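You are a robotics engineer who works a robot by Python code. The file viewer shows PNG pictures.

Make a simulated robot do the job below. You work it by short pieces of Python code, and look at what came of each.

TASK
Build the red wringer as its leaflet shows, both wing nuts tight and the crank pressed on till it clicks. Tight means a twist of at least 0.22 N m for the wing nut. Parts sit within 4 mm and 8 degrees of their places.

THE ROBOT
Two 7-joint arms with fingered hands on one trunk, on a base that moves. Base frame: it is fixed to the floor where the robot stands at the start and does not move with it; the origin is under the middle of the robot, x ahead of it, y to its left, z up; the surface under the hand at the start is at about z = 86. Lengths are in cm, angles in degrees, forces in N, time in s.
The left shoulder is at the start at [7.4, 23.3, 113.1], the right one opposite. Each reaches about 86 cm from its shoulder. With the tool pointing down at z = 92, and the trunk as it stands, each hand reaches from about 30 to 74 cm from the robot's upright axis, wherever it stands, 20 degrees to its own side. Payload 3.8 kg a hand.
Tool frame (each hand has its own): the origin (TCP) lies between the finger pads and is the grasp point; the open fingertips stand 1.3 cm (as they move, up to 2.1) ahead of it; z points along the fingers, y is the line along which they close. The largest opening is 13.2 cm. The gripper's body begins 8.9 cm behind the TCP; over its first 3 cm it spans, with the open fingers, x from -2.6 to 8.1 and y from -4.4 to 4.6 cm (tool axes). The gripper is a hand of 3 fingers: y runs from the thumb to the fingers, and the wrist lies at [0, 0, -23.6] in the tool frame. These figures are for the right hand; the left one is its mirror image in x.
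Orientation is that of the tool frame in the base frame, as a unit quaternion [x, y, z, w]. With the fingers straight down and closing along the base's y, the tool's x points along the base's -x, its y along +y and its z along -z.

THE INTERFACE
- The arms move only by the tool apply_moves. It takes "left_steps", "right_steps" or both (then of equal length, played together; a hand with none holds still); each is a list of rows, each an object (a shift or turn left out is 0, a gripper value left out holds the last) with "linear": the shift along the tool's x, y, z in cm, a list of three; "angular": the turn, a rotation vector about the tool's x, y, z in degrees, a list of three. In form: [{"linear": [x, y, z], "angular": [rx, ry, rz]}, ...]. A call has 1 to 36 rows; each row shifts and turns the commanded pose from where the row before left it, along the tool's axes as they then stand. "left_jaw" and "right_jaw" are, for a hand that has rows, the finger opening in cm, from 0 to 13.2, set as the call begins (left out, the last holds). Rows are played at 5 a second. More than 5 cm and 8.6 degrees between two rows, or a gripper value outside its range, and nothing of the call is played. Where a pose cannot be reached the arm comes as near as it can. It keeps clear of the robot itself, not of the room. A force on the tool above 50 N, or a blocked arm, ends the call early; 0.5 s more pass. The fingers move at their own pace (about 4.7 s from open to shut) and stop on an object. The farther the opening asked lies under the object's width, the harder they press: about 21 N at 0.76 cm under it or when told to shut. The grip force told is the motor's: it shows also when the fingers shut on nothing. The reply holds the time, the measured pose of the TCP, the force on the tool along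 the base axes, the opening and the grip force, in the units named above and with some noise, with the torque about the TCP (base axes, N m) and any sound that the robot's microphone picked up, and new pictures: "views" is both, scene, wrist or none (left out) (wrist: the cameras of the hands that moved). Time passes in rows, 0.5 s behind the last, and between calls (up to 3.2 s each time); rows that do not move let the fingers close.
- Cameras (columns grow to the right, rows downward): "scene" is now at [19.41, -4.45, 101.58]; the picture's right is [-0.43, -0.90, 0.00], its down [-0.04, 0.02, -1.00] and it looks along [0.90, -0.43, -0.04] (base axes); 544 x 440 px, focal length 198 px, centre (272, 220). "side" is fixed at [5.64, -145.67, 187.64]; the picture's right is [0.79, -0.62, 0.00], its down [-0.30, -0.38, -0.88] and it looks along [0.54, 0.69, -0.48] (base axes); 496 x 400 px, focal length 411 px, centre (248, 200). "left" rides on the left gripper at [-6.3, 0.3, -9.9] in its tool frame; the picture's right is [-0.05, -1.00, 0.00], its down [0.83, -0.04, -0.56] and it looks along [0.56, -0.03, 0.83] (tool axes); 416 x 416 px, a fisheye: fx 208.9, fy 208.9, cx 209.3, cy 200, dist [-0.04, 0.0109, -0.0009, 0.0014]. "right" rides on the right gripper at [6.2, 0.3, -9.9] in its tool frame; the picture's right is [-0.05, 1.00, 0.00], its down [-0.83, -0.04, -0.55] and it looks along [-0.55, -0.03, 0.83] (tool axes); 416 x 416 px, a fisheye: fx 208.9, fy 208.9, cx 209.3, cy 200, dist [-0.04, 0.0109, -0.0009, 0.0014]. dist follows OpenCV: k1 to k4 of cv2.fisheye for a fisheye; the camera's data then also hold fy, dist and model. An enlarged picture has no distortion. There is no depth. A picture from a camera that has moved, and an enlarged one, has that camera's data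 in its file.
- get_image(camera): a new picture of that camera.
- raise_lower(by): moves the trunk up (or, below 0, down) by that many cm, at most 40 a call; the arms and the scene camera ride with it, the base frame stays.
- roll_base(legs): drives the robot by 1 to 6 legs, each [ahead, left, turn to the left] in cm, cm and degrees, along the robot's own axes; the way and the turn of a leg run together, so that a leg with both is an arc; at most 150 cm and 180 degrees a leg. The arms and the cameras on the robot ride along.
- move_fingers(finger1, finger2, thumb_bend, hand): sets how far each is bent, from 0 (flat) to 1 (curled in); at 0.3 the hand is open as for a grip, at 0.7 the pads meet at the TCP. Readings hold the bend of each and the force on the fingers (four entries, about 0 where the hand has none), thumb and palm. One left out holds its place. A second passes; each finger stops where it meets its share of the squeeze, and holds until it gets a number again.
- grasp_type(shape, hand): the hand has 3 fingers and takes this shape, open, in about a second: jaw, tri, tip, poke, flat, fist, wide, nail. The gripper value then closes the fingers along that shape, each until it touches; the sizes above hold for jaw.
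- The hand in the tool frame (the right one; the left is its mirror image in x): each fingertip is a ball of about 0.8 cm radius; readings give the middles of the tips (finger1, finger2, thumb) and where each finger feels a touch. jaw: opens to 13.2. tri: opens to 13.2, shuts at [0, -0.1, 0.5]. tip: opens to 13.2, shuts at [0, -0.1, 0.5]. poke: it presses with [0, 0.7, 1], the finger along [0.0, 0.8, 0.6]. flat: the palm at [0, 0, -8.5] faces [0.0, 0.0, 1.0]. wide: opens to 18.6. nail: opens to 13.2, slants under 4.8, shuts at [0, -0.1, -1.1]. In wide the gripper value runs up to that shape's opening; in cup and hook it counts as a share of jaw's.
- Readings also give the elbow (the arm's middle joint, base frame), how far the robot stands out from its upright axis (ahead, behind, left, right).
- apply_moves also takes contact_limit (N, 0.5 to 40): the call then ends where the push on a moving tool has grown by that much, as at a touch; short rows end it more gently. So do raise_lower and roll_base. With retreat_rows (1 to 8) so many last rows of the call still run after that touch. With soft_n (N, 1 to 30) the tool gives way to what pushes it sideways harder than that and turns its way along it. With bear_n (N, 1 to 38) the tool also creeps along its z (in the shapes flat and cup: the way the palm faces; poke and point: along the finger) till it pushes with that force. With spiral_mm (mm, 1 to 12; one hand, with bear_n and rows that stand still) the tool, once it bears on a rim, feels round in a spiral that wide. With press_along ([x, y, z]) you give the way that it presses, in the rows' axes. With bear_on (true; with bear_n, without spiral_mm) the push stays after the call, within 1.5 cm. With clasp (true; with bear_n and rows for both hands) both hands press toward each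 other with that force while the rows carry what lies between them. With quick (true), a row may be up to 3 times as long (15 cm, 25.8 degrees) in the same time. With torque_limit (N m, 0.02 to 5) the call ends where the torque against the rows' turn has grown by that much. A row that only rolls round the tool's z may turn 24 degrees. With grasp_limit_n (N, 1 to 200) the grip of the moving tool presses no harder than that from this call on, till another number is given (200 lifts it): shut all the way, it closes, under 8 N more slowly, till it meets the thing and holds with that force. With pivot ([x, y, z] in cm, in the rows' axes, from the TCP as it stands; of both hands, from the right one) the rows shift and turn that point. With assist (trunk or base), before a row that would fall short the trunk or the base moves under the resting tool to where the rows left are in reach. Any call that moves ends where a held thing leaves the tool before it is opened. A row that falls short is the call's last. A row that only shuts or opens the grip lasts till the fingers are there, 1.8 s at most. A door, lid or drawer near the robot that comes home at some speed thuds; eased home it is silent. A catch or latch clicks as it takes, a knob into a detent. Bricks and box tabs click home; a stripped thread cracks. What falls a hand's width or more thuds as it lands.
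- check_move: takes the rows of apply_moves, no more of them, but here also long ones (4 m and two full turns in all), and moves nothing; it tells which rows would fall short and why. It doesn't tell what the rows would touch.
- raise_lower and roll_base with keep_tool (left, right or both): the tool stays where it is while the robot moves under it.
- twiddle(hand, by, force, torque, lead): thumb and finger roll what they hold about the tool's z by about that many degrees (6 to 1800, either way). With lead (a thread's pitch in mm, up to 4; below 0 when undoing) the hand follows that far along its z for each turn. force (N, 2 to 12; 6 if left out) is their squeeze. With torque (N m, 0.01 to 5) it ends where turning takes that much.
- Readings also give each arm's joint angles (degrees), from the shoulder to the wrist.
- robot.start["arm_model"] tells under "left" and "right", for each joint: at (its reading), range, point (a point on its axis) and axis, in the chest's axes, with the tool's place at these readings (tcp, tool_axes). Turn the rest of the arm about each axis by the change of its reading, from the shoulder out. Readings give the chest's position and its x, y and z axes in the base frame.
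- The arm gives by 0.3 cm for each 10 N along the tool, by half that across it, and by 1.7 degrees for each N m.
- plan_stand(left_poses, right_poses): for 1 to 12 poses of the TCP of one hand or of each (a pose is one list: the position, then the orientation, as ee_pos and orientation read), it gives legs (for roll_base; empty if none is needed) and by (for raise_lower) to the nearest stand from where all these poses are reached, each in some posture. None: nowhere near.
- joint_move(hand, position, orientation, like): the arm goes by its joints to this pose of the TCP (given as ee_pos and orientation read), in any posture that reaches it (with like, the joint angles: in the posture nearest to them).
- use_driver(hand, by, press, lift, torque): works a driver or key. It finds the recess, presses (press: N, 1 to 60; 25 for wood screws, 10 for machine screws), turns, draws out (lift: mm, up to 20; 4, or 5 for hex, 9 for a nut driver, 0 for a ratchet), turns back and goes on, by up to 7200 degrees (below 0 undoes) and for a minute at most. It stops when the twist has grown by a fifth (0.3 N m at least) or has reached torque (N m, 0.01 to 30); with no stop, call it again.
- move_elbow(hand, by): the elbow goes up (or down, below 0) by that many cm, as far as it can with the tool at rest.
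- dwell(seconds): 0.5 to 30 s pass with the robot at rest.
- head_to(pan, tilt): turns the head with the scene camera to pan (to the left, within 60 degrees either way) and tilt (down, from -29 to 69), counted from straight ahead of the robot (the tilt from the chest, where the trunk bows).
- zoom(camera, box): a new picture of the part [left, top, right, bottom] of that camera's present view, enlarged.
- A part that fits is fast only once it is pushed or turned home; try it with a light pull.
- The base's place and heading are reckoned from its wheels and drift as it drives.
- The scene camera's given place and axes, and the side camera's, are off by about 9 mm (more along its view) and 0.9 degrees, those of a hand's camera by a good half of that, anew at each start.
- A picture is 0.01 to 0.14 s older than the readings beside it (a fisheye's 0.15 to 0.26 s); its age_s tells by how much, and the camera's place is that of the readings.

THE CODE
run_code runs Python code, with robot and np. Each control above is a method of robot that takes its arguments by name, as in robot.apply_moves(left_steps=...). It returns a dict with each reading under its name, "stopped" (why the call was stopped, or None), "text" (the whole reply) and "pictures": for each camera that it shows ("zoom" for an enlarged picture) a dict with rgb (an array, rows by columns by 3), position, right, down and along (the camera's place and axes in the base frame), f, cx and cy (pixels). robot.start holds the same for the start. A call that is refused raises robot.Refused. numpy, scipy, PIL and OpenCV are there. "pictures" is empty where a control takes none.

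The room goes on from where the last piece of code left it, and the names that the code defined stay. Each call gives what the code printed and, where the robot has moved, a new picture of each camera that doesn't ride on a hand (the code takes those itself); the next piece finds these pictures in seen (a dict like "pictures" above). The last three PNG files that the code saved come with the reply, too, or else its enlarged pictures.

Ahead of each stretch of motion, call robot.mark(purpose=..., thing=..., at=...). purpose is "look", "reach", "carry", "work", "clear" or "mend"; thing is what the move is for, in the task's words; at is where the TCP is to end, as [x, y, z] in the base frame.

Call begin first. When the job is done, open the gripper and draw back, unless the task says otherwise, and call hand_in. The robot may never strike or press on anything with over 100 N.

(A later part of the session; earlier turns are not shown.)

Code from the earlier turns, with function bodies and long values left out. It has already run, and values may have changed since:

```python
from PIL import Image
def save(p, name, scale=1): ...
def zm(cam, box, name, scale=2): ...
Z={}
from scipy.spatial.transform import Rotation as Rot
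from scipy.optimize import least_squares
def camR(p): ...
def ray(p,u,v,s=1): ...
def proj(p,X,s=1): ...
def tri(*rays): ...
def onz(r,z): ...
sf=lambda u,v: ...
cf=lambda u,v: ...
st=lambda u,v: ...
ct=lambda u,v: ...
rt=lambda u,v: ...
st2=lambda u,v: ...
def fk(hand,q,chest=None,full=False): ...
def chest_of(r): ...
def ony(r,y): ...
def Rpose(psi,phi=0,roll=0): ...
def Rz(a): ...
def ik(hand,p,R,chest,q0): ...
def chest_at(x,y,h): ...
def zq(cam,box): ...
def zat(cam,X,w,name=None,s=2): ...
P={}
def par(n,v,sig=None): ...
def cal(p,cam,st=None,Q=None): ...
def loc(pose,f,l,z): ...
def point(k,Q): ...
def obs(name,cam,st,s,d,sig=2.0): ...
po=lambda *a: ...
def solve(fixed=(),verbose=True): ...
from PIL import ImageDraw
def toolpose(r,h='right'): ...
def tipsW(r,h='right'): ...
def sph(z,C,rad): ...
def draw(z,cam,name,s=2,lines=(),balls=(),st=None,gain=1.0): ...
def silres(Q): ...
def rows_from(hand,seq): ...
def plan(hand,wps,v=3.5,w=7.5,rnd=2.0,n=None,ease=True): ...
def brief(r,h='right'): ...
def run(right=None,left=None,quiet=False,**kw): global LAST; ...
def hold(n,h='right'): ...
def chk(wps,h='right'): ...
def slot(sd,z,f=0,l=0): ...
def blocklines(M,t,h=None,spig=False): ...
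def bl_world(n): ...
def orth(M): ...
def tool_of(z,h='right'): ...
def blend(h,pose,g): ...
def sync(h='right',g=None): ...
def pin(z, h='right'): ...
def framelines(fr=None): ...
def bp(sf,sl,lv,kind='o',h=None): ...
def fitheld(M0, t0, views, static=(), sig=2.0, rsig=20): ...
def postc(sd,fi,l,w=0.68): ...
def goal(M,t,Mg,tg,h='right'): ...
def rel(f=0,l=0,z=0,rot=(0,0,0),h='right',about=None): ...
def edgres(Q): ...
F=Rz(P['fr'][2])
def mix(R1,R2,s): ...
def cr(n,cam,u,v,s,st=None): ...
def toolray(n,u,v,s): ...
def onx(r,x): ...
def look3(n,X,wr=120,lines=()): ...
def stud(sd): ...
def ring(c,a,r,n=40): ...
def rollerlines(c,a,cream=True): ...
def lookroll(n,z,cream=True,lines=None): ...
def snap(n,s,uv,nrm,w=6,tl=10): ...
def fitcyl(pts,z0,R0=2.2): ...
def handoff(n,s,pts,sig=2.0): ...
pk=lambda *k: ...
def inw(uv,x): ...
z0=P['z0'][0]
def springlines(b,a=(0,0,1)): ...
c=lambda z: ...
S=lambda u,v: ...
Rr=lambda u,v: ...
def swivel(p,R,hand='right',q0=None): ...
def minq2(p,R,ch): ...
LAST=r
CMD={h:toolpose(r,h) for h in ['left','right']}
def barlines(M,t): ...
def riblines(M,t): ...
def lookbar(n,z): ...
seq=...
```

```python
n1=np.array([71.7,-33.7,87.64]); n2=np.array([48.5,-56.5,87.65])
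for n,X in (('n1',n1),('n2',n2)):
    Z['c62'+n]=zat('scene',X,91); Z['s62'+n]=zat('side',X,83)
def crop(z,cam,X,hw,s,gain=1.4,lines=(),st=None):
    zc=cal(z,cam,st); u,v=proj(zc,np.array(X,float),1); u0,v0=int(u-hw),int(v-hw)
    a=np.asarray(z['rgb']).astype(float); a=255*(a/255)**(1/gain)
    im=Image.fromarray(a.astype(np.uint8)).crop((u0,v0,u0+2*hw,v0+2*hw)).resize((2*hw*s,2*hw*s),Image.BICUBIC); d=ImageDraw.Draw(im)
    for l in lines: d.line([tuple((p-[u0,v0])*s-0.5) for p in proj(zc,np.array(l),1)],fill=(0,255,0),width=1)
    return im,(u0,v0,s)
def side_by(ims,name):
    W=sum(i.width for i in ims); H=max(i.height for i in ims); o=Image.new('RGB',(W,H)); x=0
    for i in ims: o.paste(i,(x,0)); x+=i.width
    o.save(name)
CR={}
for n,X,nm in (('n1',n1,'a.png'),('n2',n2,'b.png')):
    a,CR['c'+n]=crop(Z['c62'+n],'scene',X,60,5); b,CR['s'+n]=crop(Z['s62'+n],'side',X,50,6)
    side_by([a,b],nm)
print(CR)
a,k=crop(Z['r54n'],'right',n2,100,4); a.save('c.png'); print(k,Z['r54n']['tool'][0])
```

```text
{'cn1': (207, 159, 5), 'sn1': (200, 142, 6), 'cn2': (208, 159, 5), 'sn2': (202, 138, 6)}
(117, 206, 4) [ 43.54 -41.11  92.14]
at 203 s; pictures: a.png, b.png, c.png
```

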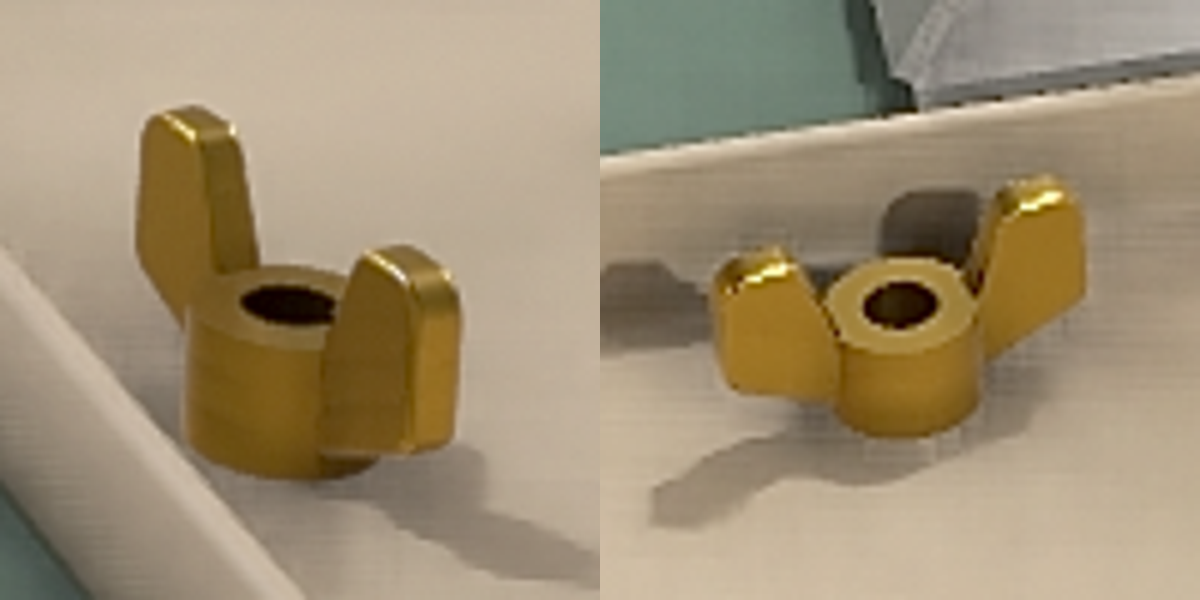

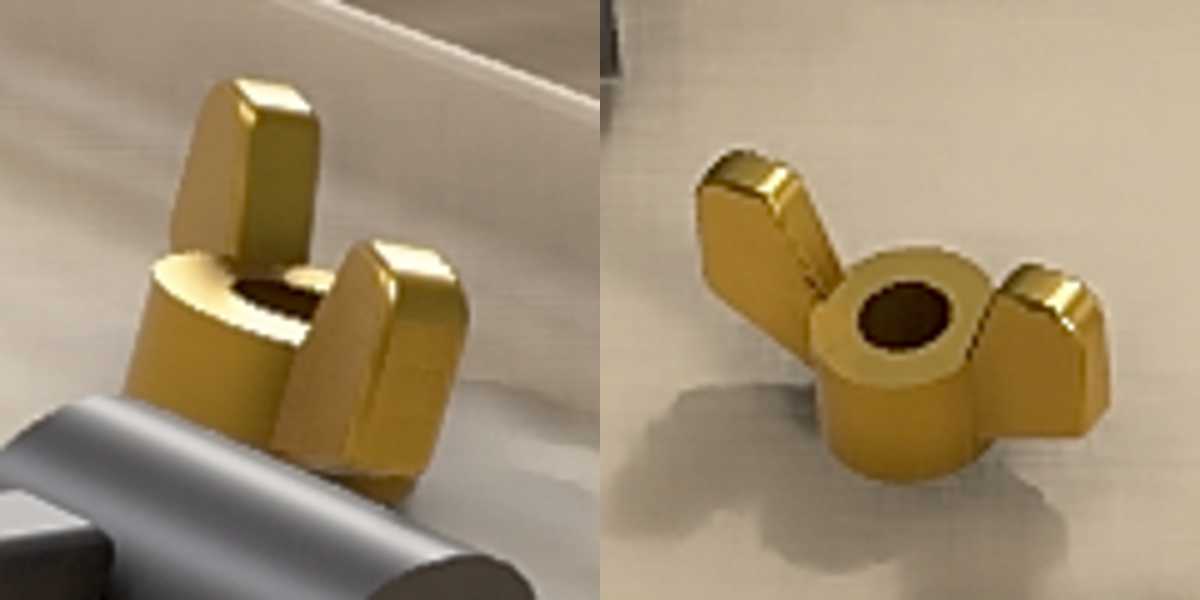

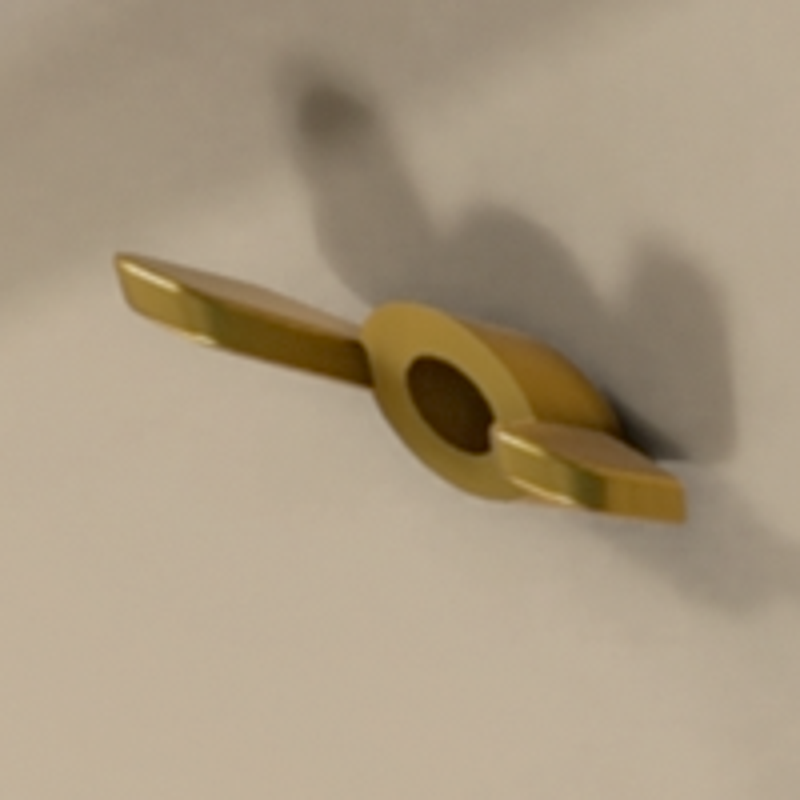

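```python
def uvc(k,u,v,off=0): u0,v0,s=CR[k]; return (u0+(u-off)/s, v0+v/s)
def T2(n,a,b):
    return tri(cr('c62'+n,'scene',*uvc('c'+n,*a),1),cr('s62'+n,'side',*uvc('s'+n,*b,600),1))
try:
    print(T2('n1',(291,304),(901,305)))
except Exception as e:
    print(e)
    def T2(n,a,b):
        return tri([cr('c62'+n,'scene',*uvc('c'+n,*a),1),cr('s62'+n,'side',*uvc('s'+n,*b,600),1)])
for n,a,b in [('n1',(291,304),(901,305)),('n1',(195,115),(1035,187)),('n1',(398,257),(765,257)),('n2',(290,298),(903,316)),('n2',(272,92),(752,170)),('n2',(410,255),(1040,283))]:
    print(n,T2(n,a,b))
```

```text
(array([ 71.75, -33.67,  87.61]), [0.03, 0.03])
n1 (array([ 71.75, -33.67,  87.61]), [0.03, 0.03])
n1 (array([ 73.3 , -34.06,  88.7 ]), [0.01, 0.01])
n1 (array([ 70.31, -33.25,  88.68]), [0.02, 0.02])
n2 (array([ 48.5 , -56.57,  87.62]), [0.08, 0.08])
n2 (array([ 48.22, -55.49,  89.3 ]), [0.66, 0.66])
n2 (array([ 48.7 , -57.66,  88.11]), [0.61, 0.61])
at 203 s; pictures: none, as the robot has not moved
```

```python
A=T2('n2',(272,92),(1040,283)); B=T2('n2',(410,255),(752,170)); print(A,B,np.degrees(np.arctan2(*(A[0]-B[0])[[1,0]])))
def nutlines(M,t,rh=0.85,h=1.17,th=0.2):
    # t: centre of the hub's underside; x along the wings
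    L=[ring([0,0,0],[0,0,1],rh),ring([0,0,h],[0,0,1],rh),ring([0,0,h],[0,0,1],0.42)]
    poly=[(0.82,0.25),(2.08,0.8),(2.12,1.75),(1.85,2.25),(1.4,2.25),(0.82,1.17)]
    for s in (1,-1):
        for y in (th,-th): L.append([[s*a,y,b] for a,b in poly])
    return [[M@np.array(p,float)+t for p in l] for l in L]
NUT={'n1':(Rz(-15.2),np.array([71.77,-33.67,86.45])),'n2':(Rz(np.degrees(np.arctan2(*(A[0]-B[0])[[1,0]]))),np.array([48.5,-56.57,86.45]))}
for n,X,nm in (('n1',n1,'a.png'),('n2',n2,'b.png')):
    L=nutlines(*NUT[n])
    a,_=crop(Z['c62'+n],'scene',X,60,5,lines=L); b,_=crop(Z['s62'+n],'side',X,50,6,lines=L)
    side_by([a,b],nm)
a,k=crop(Z['r54n'],'right',n2,100,4,lines=L); a.save('c.png')
```

```text
(array([ 49.14, -57.99,  88.72]), [0.03, 0.03]) (array([ 47.8 , -55.18,  88.72]), [0.04, 0.04]) -64.59110966786143
at 203 s; pictures: a.png, b.png, c.png
```

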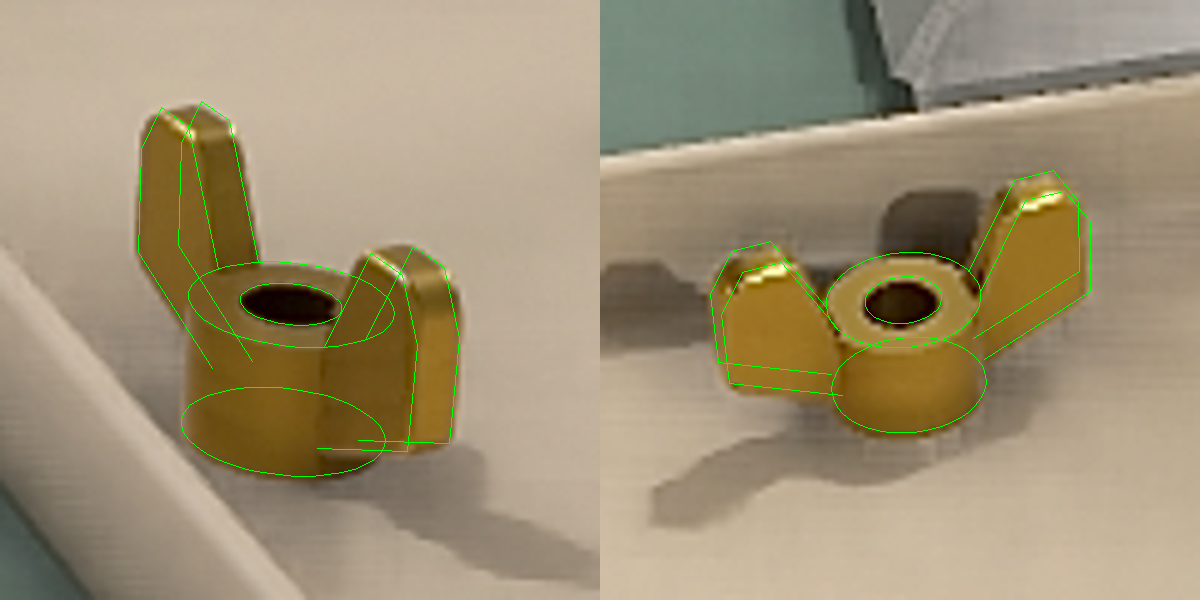

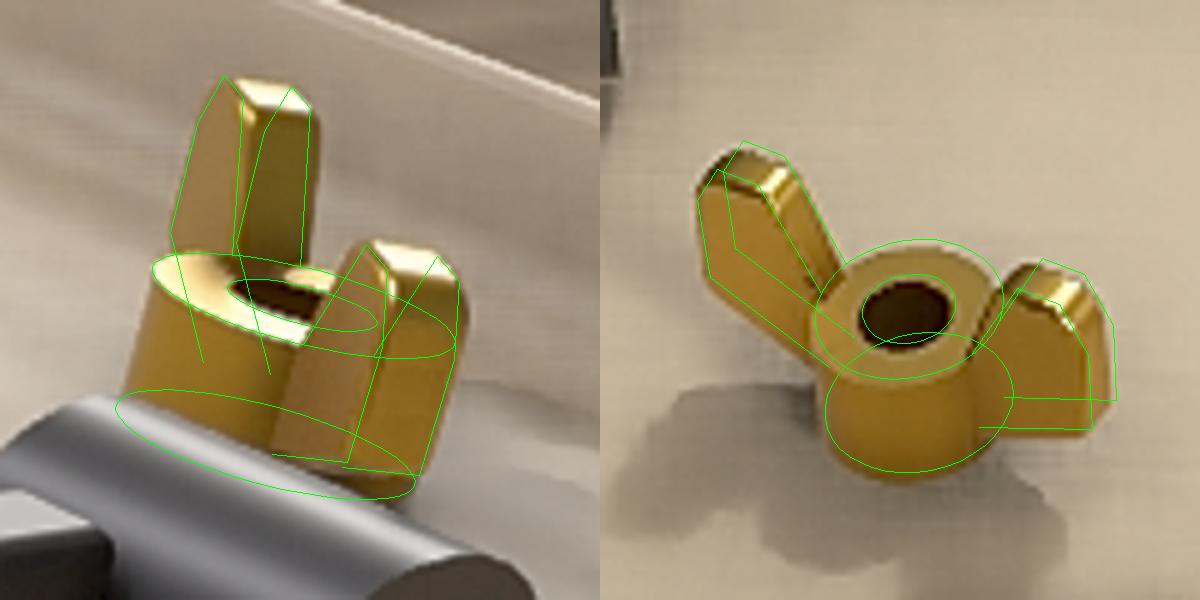

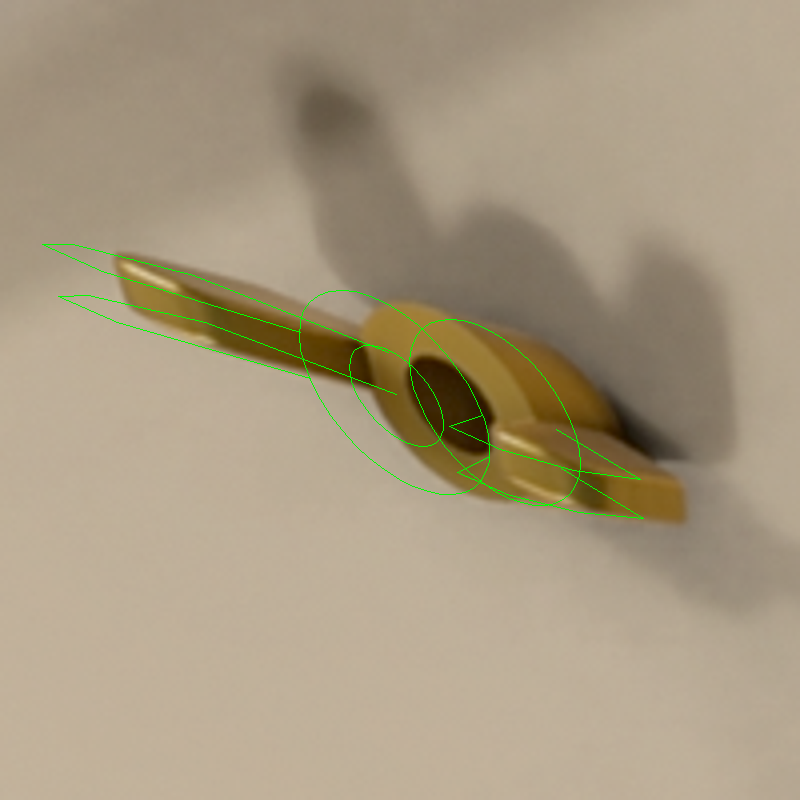

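```python
print({k:np.round(v,2) for k,v in P.items()})
a,CR['sn1w']=crop(Z['s62n1'],'side',n1,110,4,gain=1.1); a.save('a.png')
a,CR['cn1w']=crop(Z['c62n1'],'scene',n1,200,2,gain=1.1); a.save('b.png'); print(CR)
Z['s62h']=zat('side',CMD['right'][0]+[0,0,3],62); draw(Z['s62h'],'side','c.png',2,gain=1.3)
```

```text
{'right': array([ 0.16,  0.21, -0.57, -0.34, -0.41, -0.02]), 'left': array([ 0., -0.,  0., -0.,  0.,  0.]), 'scene': array([-0.15, -0.1 ,  0.52, -0.2 ,  0.5 , -0.05]), 'side': array([-0.37,  0.32, -1.04, -0.02,  0.13,  0.09]), 'st0': array([-0.26, -0.03, -0.32]), 'st1': array([-0.21,  0.14, -0.38]), 'fr': array([ 74.73,  -1.61, -16.09]), 'frd': array([ 11.53,   0.64,   1.13,   2.99, 106.71, 108.75,  93.48]), 'bd': array([1.71, 1.16, 0.75, 1.04]), 'z0': array([86.45]), 'hw': array([2.16, 1.19]), 'hb': array([2.16]), 'w1': array([ 58.33, -31.04, -56.41]), 'w2': array([ 58.39, -35.58, -25.72]), 'b1': array([ 55.8 , -38.99,  64.89]), 'b2': array([ 59.75, -64.33,  61.87]), 'pFR': array([65.1 , -9.98, 89.15]), 'pFL': array([71.02, 10.58, 89.03]), 'pBL': array([78.32,  8.44, 92.6 ]), 'pBR': array([ 80.08, -16.49,  88.51]), 'sp1': array([ 64.46, -30.59,  89.36]), 'nut1': array([ 71.71, -33.69,  87.65]), 'barFL': array([ 53.67, -32.41,  87.59]), 'holeL': array([ 48.95, -30.67,  87.63]), 'creamL': array([ 67.17, -35.48,  88.98]), 'greyL': array([ 74.38, -38.76,  89.03]), 'nut2': array([ 48.42, -56.63,  87.68]), 'creamT': array([ 55.91, -59.8 ,  88.09]), 'greyR': array([ 64.16, -61.28,  88.07]), 'tipr': array([0.75]), 'pd': array([0.69, 1.07, 3.03])}
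{'cn1': (207, 159, 5), 'sn1': (200, 142, 6), 'cn2': (208, 159, 5), 'sn2': (202, 138, 6), 'sn1w': (140, 82, 4), 'cn1w': (67, 19, 2)}
at 203 s; pictures: a.png, b.png, c.png
```

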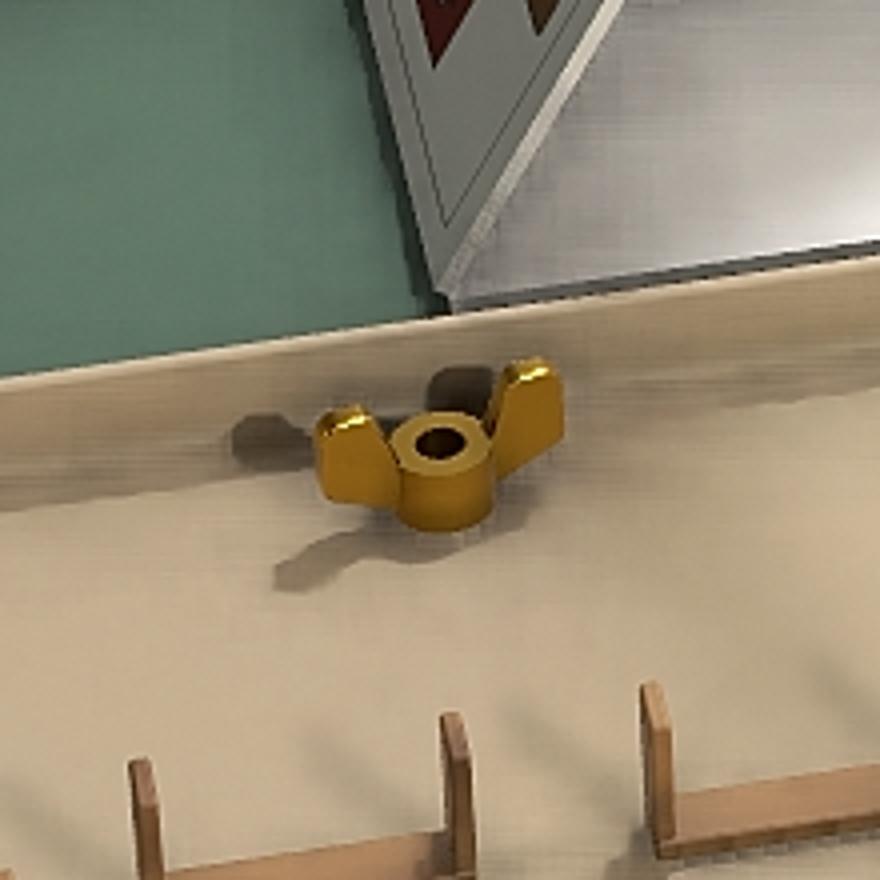

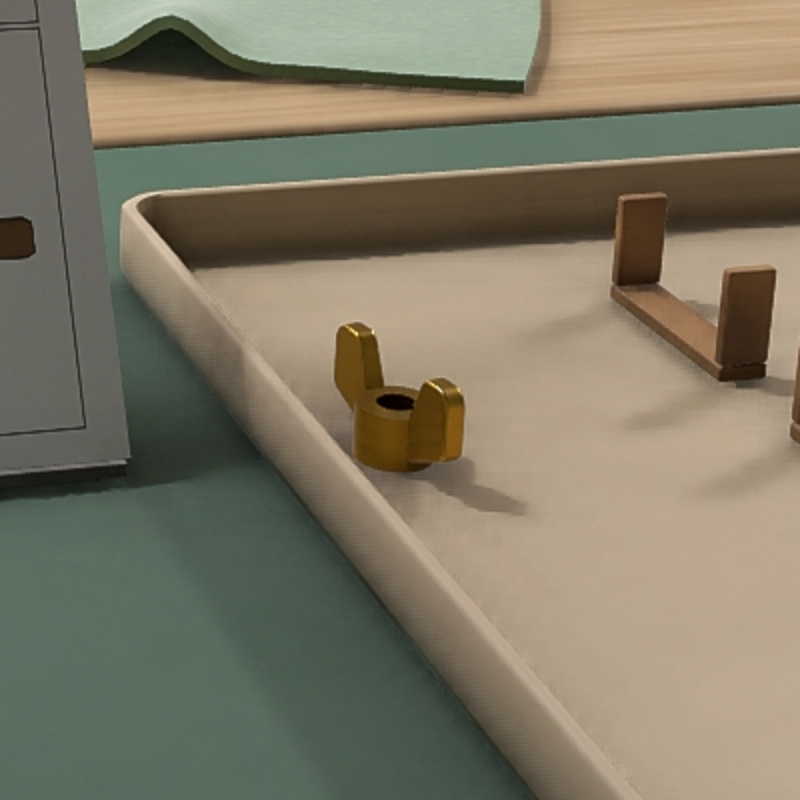

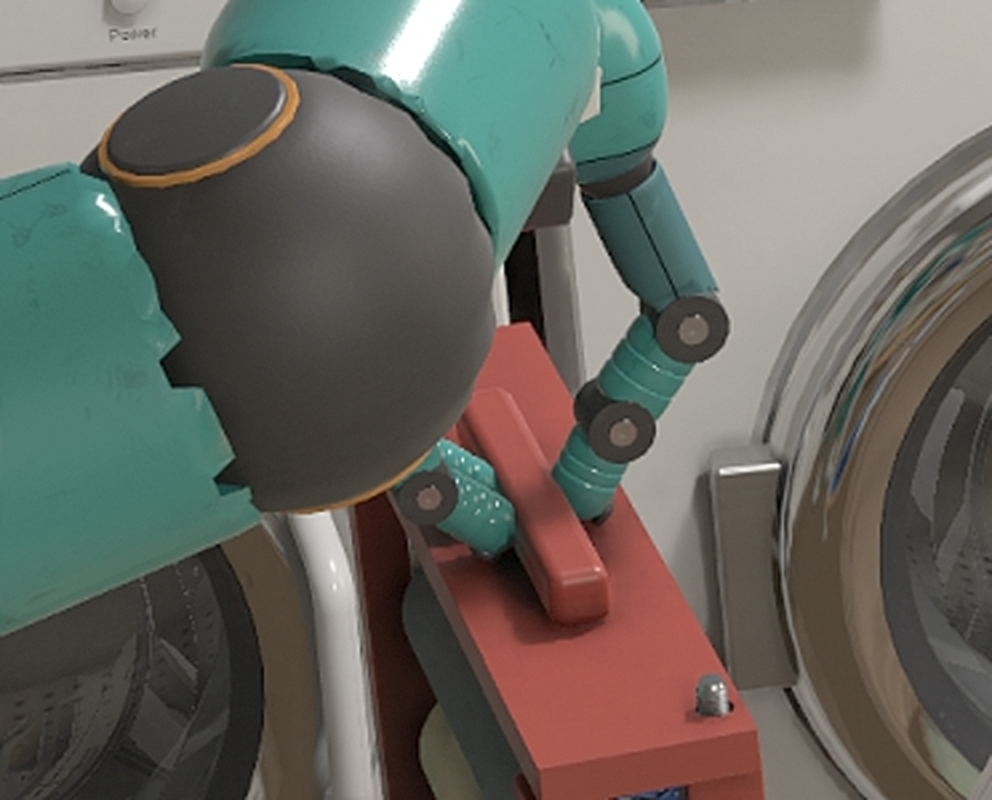

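```python
S=lambda u,v: cr('s62n1','side',*uvc('sn1w',u,v),1); C=lambda u,v: cr('c62n1','scene',*uvc('cn1w',u,v),1)
a,b=onz(S(0,514),z0),onz(S(880,386),z0); d=(b-a)/np.linalg.norm(b-a); nrm=np.array([-d[1],d[0],0]); c=NUT['n1'][1]
print('wall base dir',np.degrees(np.arctan2(d[1],d[0])),'dist',(a-c)@nrm)
for zz in (88.0,88.15,88.3):
    print(zz,'side top',[(onz(S(*uv),zz)-c)@nrm for uv in ((0,384),(440,322),(880,260))],'scene top',[(onz(C(*uv),zz)-c)@nrm for uv in ((135,215),(300,415),(620,790))])
# cradle upright near the nut
for uv in ((455,716),(652,686)): X=onz(S(*uv),88.9); print('upright',X,(X-c)@d,(X-c)@nrm)
# thumb outline in the tool frame
p,R=CMD['right']; p=p+[0.2,0.1,-0.15]
def onplane(r,p,n): o,d=r; return o+d*((p-o)@n)/(d@n)
for nm,uv,x in (('th mid',(692,329),0.8),('th dist',(622,432),0.8),('th tip',(583,490),0),('f dist',(428,497),2.0),('f tip',(487,523),1.2)):
    print(nm,R.T@(onplane(cr('s62h','side',*uv,2),p+R[:,0]*x,R[:,0])-p))
print(LAST['text'])
```

```text
wall base dir -24.78320699192433 dist 1.2793286617196469
88.0 side top [np.float64(2.7267220205908314), np.float64(2.7043804449990554), np.float64(2.6816295472969465)] scene top [np.float64(2.4108008238189633), np.float64(2.542142680351342), np.float64(2.5321261606360275)]
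88.15 side top [np.float64(2.5268291176460185), np.float64(2.5045210987206254), np.float64(2.4818043724797967)] scene top [np.float64(2.5340261104170825), np.float64(2.664420110177547), np.float64(2.6544758768322714)]
88.3 side top [np.float64(2.3269362147012047), np.float64(2.3046617524422466), np.float64(2.2819791976626527)] scene top [np.float64(2.657251397015194), np.float64(2.786697540003739), np.float64(2.776825593028505)]
upright [ 67.24 -41.12  88.9 ] -0.9934227645329804 -8.665120495970344
upright [ 70.07 -42.42  88.9 ] 2.1308135438800564 -8.659256860169247
th mid [ 0.8  -4.78 -4.42]
th dist [ 0.8  -2.73 -1.73]
th tip [ 0.   -1.74  0.19]
f dist [ 2.    2.71 -1.24]
f tip [1.2  1.09 0.15]
time: 203.3
left_ee_pos: [58.14, 11.13, 116.92]
left_orientation: [-0.087, 0.996, 0.0, 0.0]
left_force: [-0.5, 0.1, 0.4]
left_torque: [-0.01, 0.01, 0.02]
left_grip_width: 13.21
left_grip_force: 0.1
left_shape: jaw
left_bend: [0.3, 0.3, 0.3]
left_finger forces: [0.0, 0.0, 0.0, 0.0, 0.1, 0.1]
left_fingertips: [[-1.16, 7.39, 0.55], [1.18, 7.41, 0.46], [0.05, -7.48, 0.47]]
left_joint angles: [113.0, 34.6, -61.2, 91.8, -69.5, 104.9, -3.4]
left_elbow: [48.5, 38.14, 131.9]
right_ee_pos: [74.2, -1.68, 109.32]
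right_orientation: [-0.601, 0.799, 0.01, -0.009]
right_force: [0.3, 0.0, -4.0]
right_torque: [-0.03, 0.01, 0.03]
right_grip_width: 1.29
right_grip_force: 21.1
right_shape: jaw
right_bend: [0.69, 0.69, 0.64]
right_finger forces: [9.8, 8.8, 0.0, 0.1, 18.6, 0.0]
right_fingertips: [[1.18, 0.96, 0.49], [-1.14, 1.11, 0.57], [-0.02, -1.77, 0.23]]
right_touch: [[1.11, 0.49, 0.53], [-1.14, 0.56, 0.46], [-0.02, -1.12, 0.34]]
right_joint angles: [103.2, 54.7, -74.5, 81.1, -74.7, 97.6, 75.7]
right_elbow: [57.4, -25.83, 128.76]
right joints allow a turn about the tool's z of: [100.0, -250.0]
trunk travel left (down, up): [-48.1, 0.1]
robot x, y, heading: [21.36, 6.7, 10.0]
stands out: [57.0, 28.0, 32.5, 45.0]
chest position: [19.47, 6.24, 118.28]
chest axes: [[0.9773, 0.171, -0.1253], [-0.1724, 0.985, 0.0001], [0.1234, 0.0215, 0.9921]]
head pan, tilt: [-45.9, 15.0]
stops so far: 1
stopped in row 12 (right hand): the force on the tool changed by as much as was asked; the commanded pose now lies on the row's line, as far along as the tool got
at 203 s; pictures: none, as the robot has not moved
```

```python
CMD['right']=(np.array([seq[-1][0][0],seq[-1][0][1],109.28]),seq[-1][1])
p,R=CMD['right']
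robot.mark(purpose='clear',thing='top bar',at=list(p+[0,0,3.2]))
r=run(right=hold(4)+[rel(0,0,.5),rel(0,-.1,1.6),rel(0,-.6,2.6),rel(0,-1.6,3.2)],right_jaw=3.6)
Rn=Rpose(-105.2); G1=NUT['n1'][1]-0.855*Rn[:,1]+[0,0,1.55]; OFF=np.array([0.15,0.08,-0.1])
H=G1-OFF+[0,0,3.3]
wps=[((70.8,-19,112.3),Rn),((71.6,-31,103),Rn),(H+[0,0,4],Rn),(H,Rn)]
chk(wps)
robot.mark(purpose='reach',thing='wing nut',at=list(G1))
s_=plan('right',wps,v=3.5); r=run(right=s_+[s_[-1]]*2); sync()
look3('63',NUT['n1'][1]+[0,0,2],wr=130,lines=nutlines(*NUT['n1']))
```

```text
t 206.2 stop: None | pos [ 73.69  -3.26 112.48] err [-0.16 -0.04  0.  ] [-0.1  -0.01  0.01] F [-0.2, -0.7, -0.3] M [0.01, 0.02, 0.01] w 3.61 gf 0.1 ff [0.1, 0.0, 0.0, 0.0, 0.0, 0.0]
   tips [[1.23, 2.61, 0.52], [-1.19, 2.63, 0.45], [-0.01, -2.68, 0.42]] q [105.4, 57.3, -73.2, 81.1, -73.0, 100.9, 74.7] elb [56.92, -26.59, 129.93] chest [19.44, 6.23, 118.28]
   > right joints allow a turn about the tool's z of: [100.0, -250.0]
every row is in reach
right fingertips at the last pose, as now bent (base frame): [[69.7, -34.5, 91.1], [70.3, -32.2, 91.1], [75.1, -34.7, 91.2]]
t 209.8 stop: None | pos [ 72.39 -34.08  91.56] err [-0.06 -0.11  0.16] [-0.18 -0.14  0.09] F [0.2, -0.8, -0.2] M [-0.04, 0.01, 0.0] w 3.61 gf 0.0 ff [0.1, 0.1, 0.1, 0.1, 0.0, 0.0]
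   tips [[1.23, 2.61, 0.52], [-1.19, 2.63, 0.45], [-0.01, -2.68, 0.42]] q [73.5, 89.7, -79.6, 89.4, -80.3, 73.0, 40.0] elb [45.15, -43.44, 123.4] chest [19.48, 6.25, 118.26]
   > left_mean force: [0.26, 0.07, 0.38]
   > right_mean force: [-0.01, -0.25, -0.04]
   > right joints allow a turn about the tool's z of: [130.0, -210.0]
sync [ 72.43 -34.01  91.48] meas-cmd [-0.04 -0.09  0.25] [-0.22 -0.18  0.05]
at 210 s; pictures: scene, side, a.png, b.png, c.png
```

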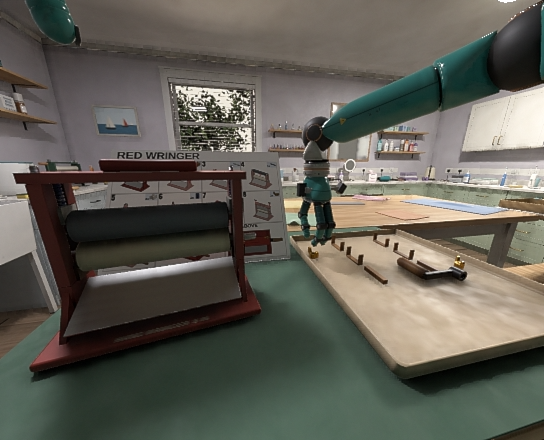

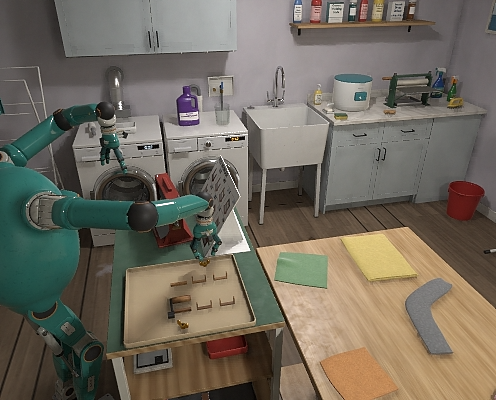

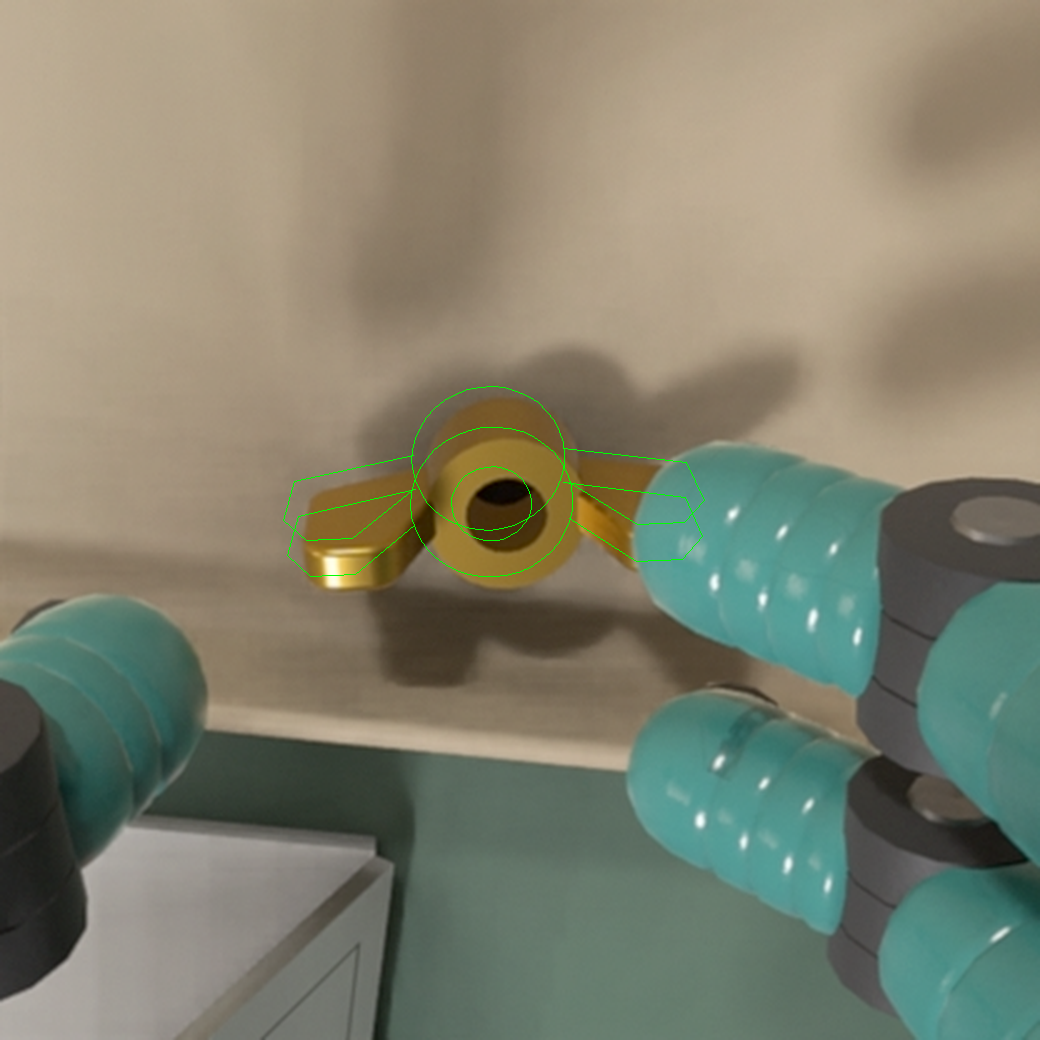

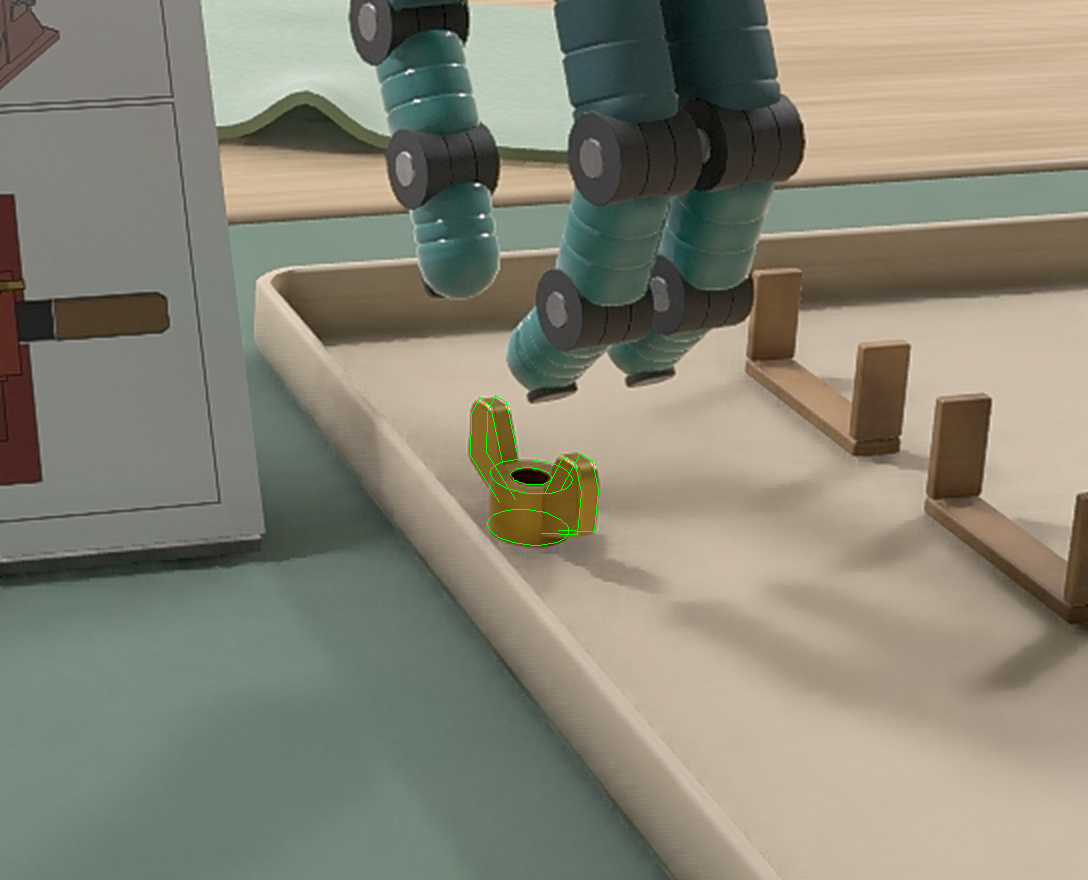

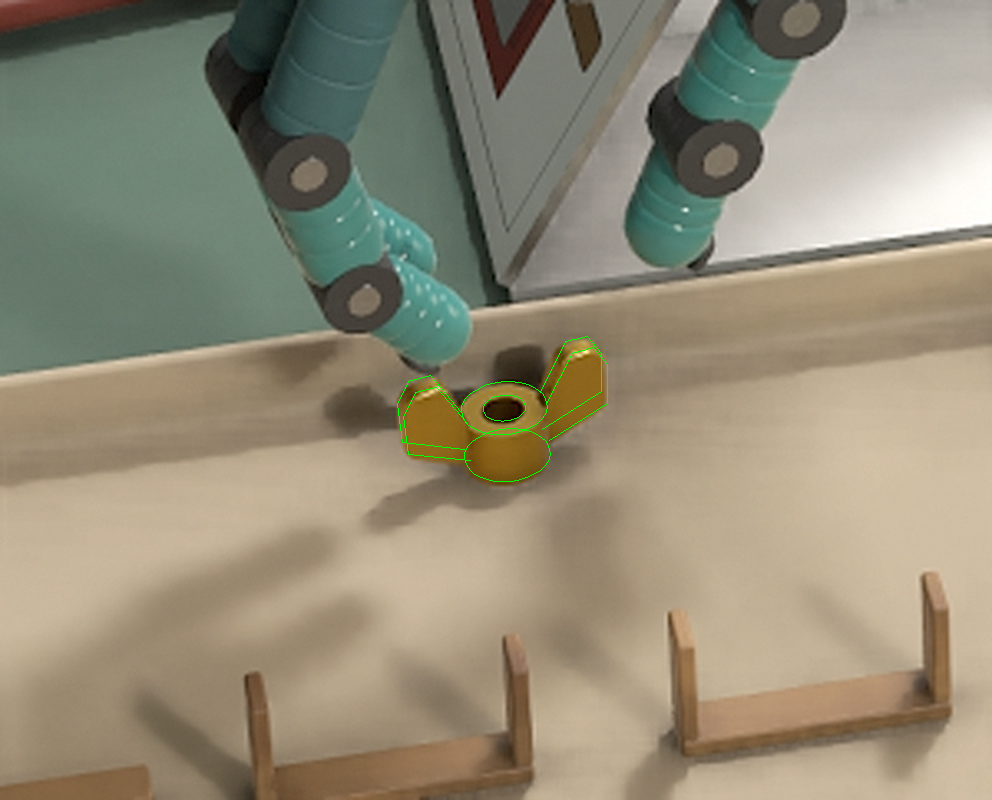

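```python
def fithand(n,obs,static=(),sc=(2.5,2,2),tips=None):
    # obs: [(cam key 'c'/'s', tip index, uv)], static: [(world point, uv)] in the hand camera
    p,R=Z['r'+n]['tool']; T=np.array(tips if tips is not None else LAST['right_fingertips']); zc=cal(Z['r'+n],'right')
    def res(x):
        D=Rot.from_rotvec(np.radians(x[3:])).as_matrix(); out=[]
        for k,i,uv in obs:
            out.append((proj(cal(Z[k+n],{'c':'scene','s':'side'}[k]),p+x[:3]+D@R@T[i],2)-uv)/3)
        q=dict(zc); M=D@camR(zc); q.update(position=D@(zc['position']-p)+p+x[:3],right=M[:,0],down=M[:,1],along=M[:,2])
        for X,uv in static: out.append((proj(q,X,2.5)-uv)/2.5)
        return np.concatenate(out+[x[:3]/.4,x[3:]/.25])
    s=least_squares(res,np.zeros(6)); print('hand off',s.x,'res',s.fun[:-6]); return s.x[:3]
o=fithand('63',[('s',2,(666,228)),('s',0,(433,325)),('c',2,(459,259)),('c',1,(547,358))],[(NUT['n1'][1]+[0,0,1.17],(506,515))])
p,R=CMD['right']; B=[(p+o+R@np.array(t),0.75) for t in LAST['right_fingertips']]
draw(Z['c63'],'scene','b.png',2,gain=1.5,balls=B); draw(Z['s63'],'side','c.png',2,gain=1.3,balls=B)
print('nut in tool',R.T@(NUT['n1'][1]-p-o))
```

```text
hand off [ 0.11 -0.14  0.12 -0.3   0.04  0.01] res [ 1.6  -0.09  0.25  2.    1.22  1.1   1.09 -0.83 -0.15 -1.74]
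nut in tool [-0.26  0.87  5.16]
at 210 s; pictures: b.png, c.png
```

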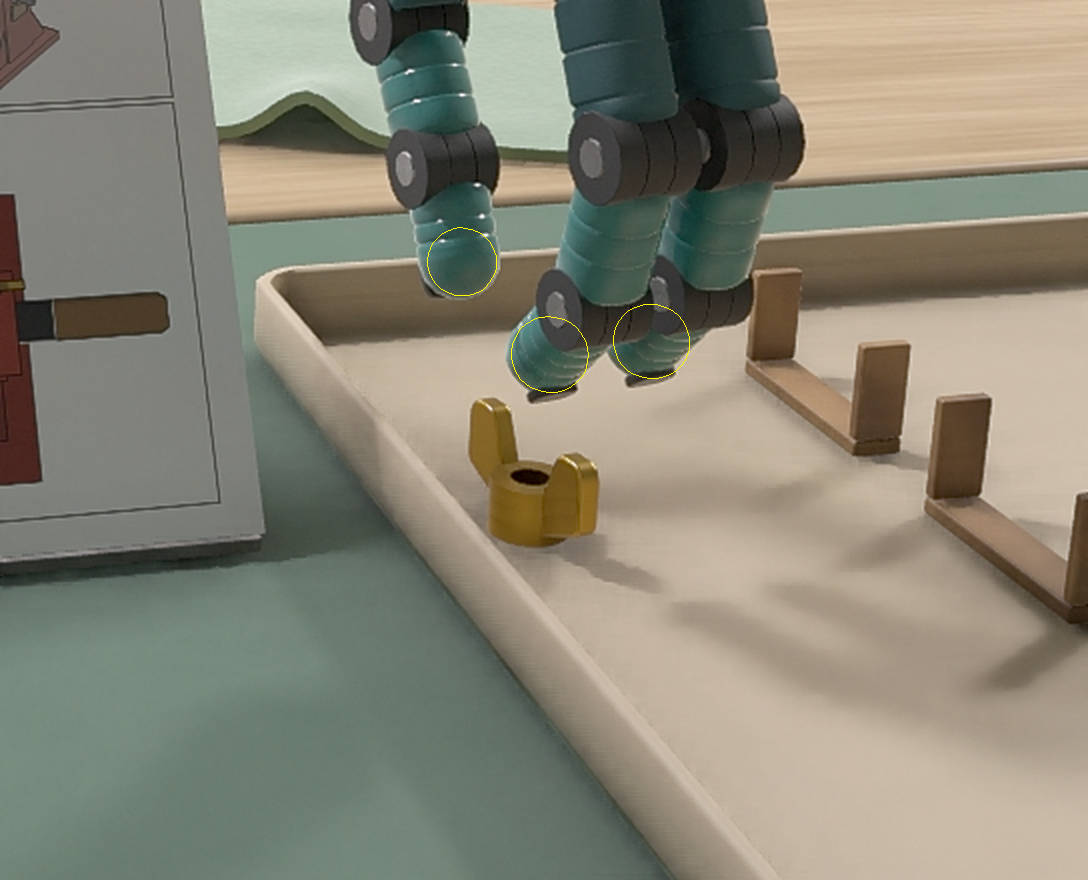

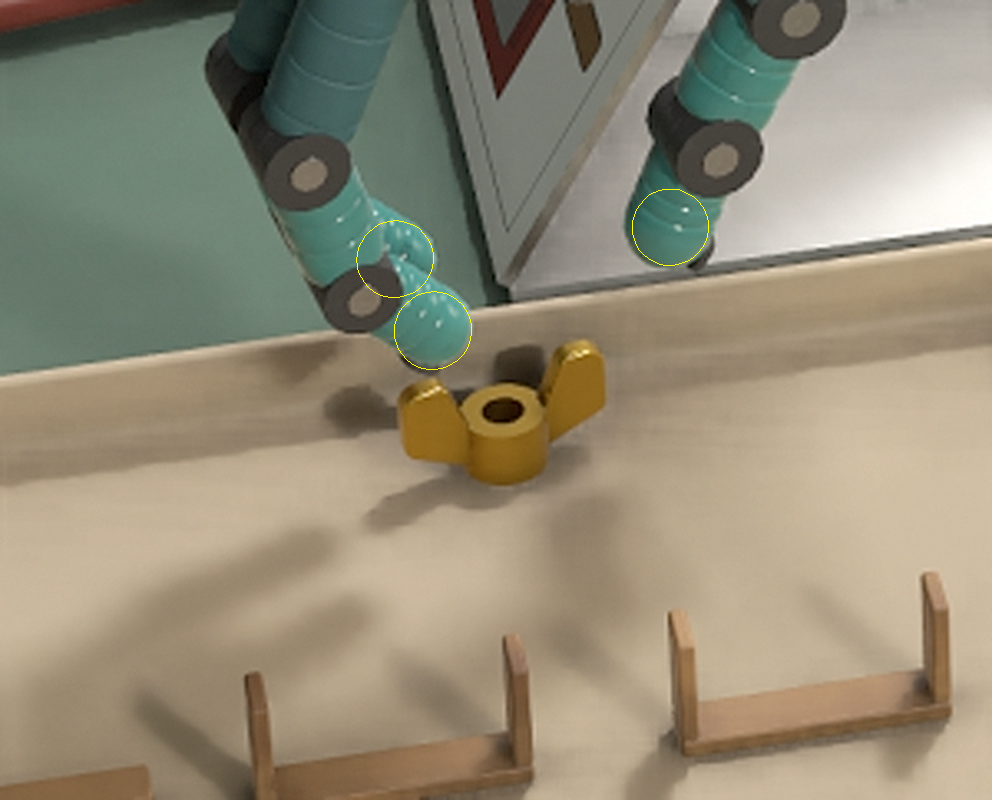

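```python
def trel(x=0,y=0,z=0,h='right'): p,R=CMD[h]; return (p+R@np.array([x,y,z],float),R)
s_=[trel(-.15,.02,.5),trel(-.22,.03,1.2)]+[trel(-.22,.03,z) for z in (2.0,2.7,3.2,3.5,3.62,3.62,3.62)]
r=run(right=s_,contact_limit=2.5); sync()
look3('64',NUT['n1'][1]+[0,0,1],wr=150,lines=nutlines(*NUT['n1']))
```

```text
t 212.1 stop: None | pos [ 72.48 -33.81  88.05] err [ 0.02 -0.02  0.19] [-0.11 -0.08  0.07] F [0.1, 0.0, -0.1] M [-0.01, -0.01, 0.02] w 3.61 gf 0.1 ff [0.1, 0.0, 0.0, 0.1, 0.0, 0.1]
   tips [[1.23, 2.61, 0.52], [-1.19, 2.63, 0.45], [-0.01, -2.68, 0.42]] q [70.3, 87.1, -80.5, 88.2, -81.8, 68.8, 40.5] elb [46.09, -43.13, 121.89] chest [19.48, 6.25, 118.26]
   > left_mean force: [-0.13, -0.58, -0.03]
   > right_mean force: [0.28, 0.12, 0.23]
   > right joints allow a turn about the tool's z of: [130.0, -210.0]
sync [ 72.48 -33.81  87.91] meas-cmd [ 0.06 -0.07  0.2 ] [-0.13 -0.07  0.02]
at 212 s; pictures: scene, side, a.png, b.png, c.png
```

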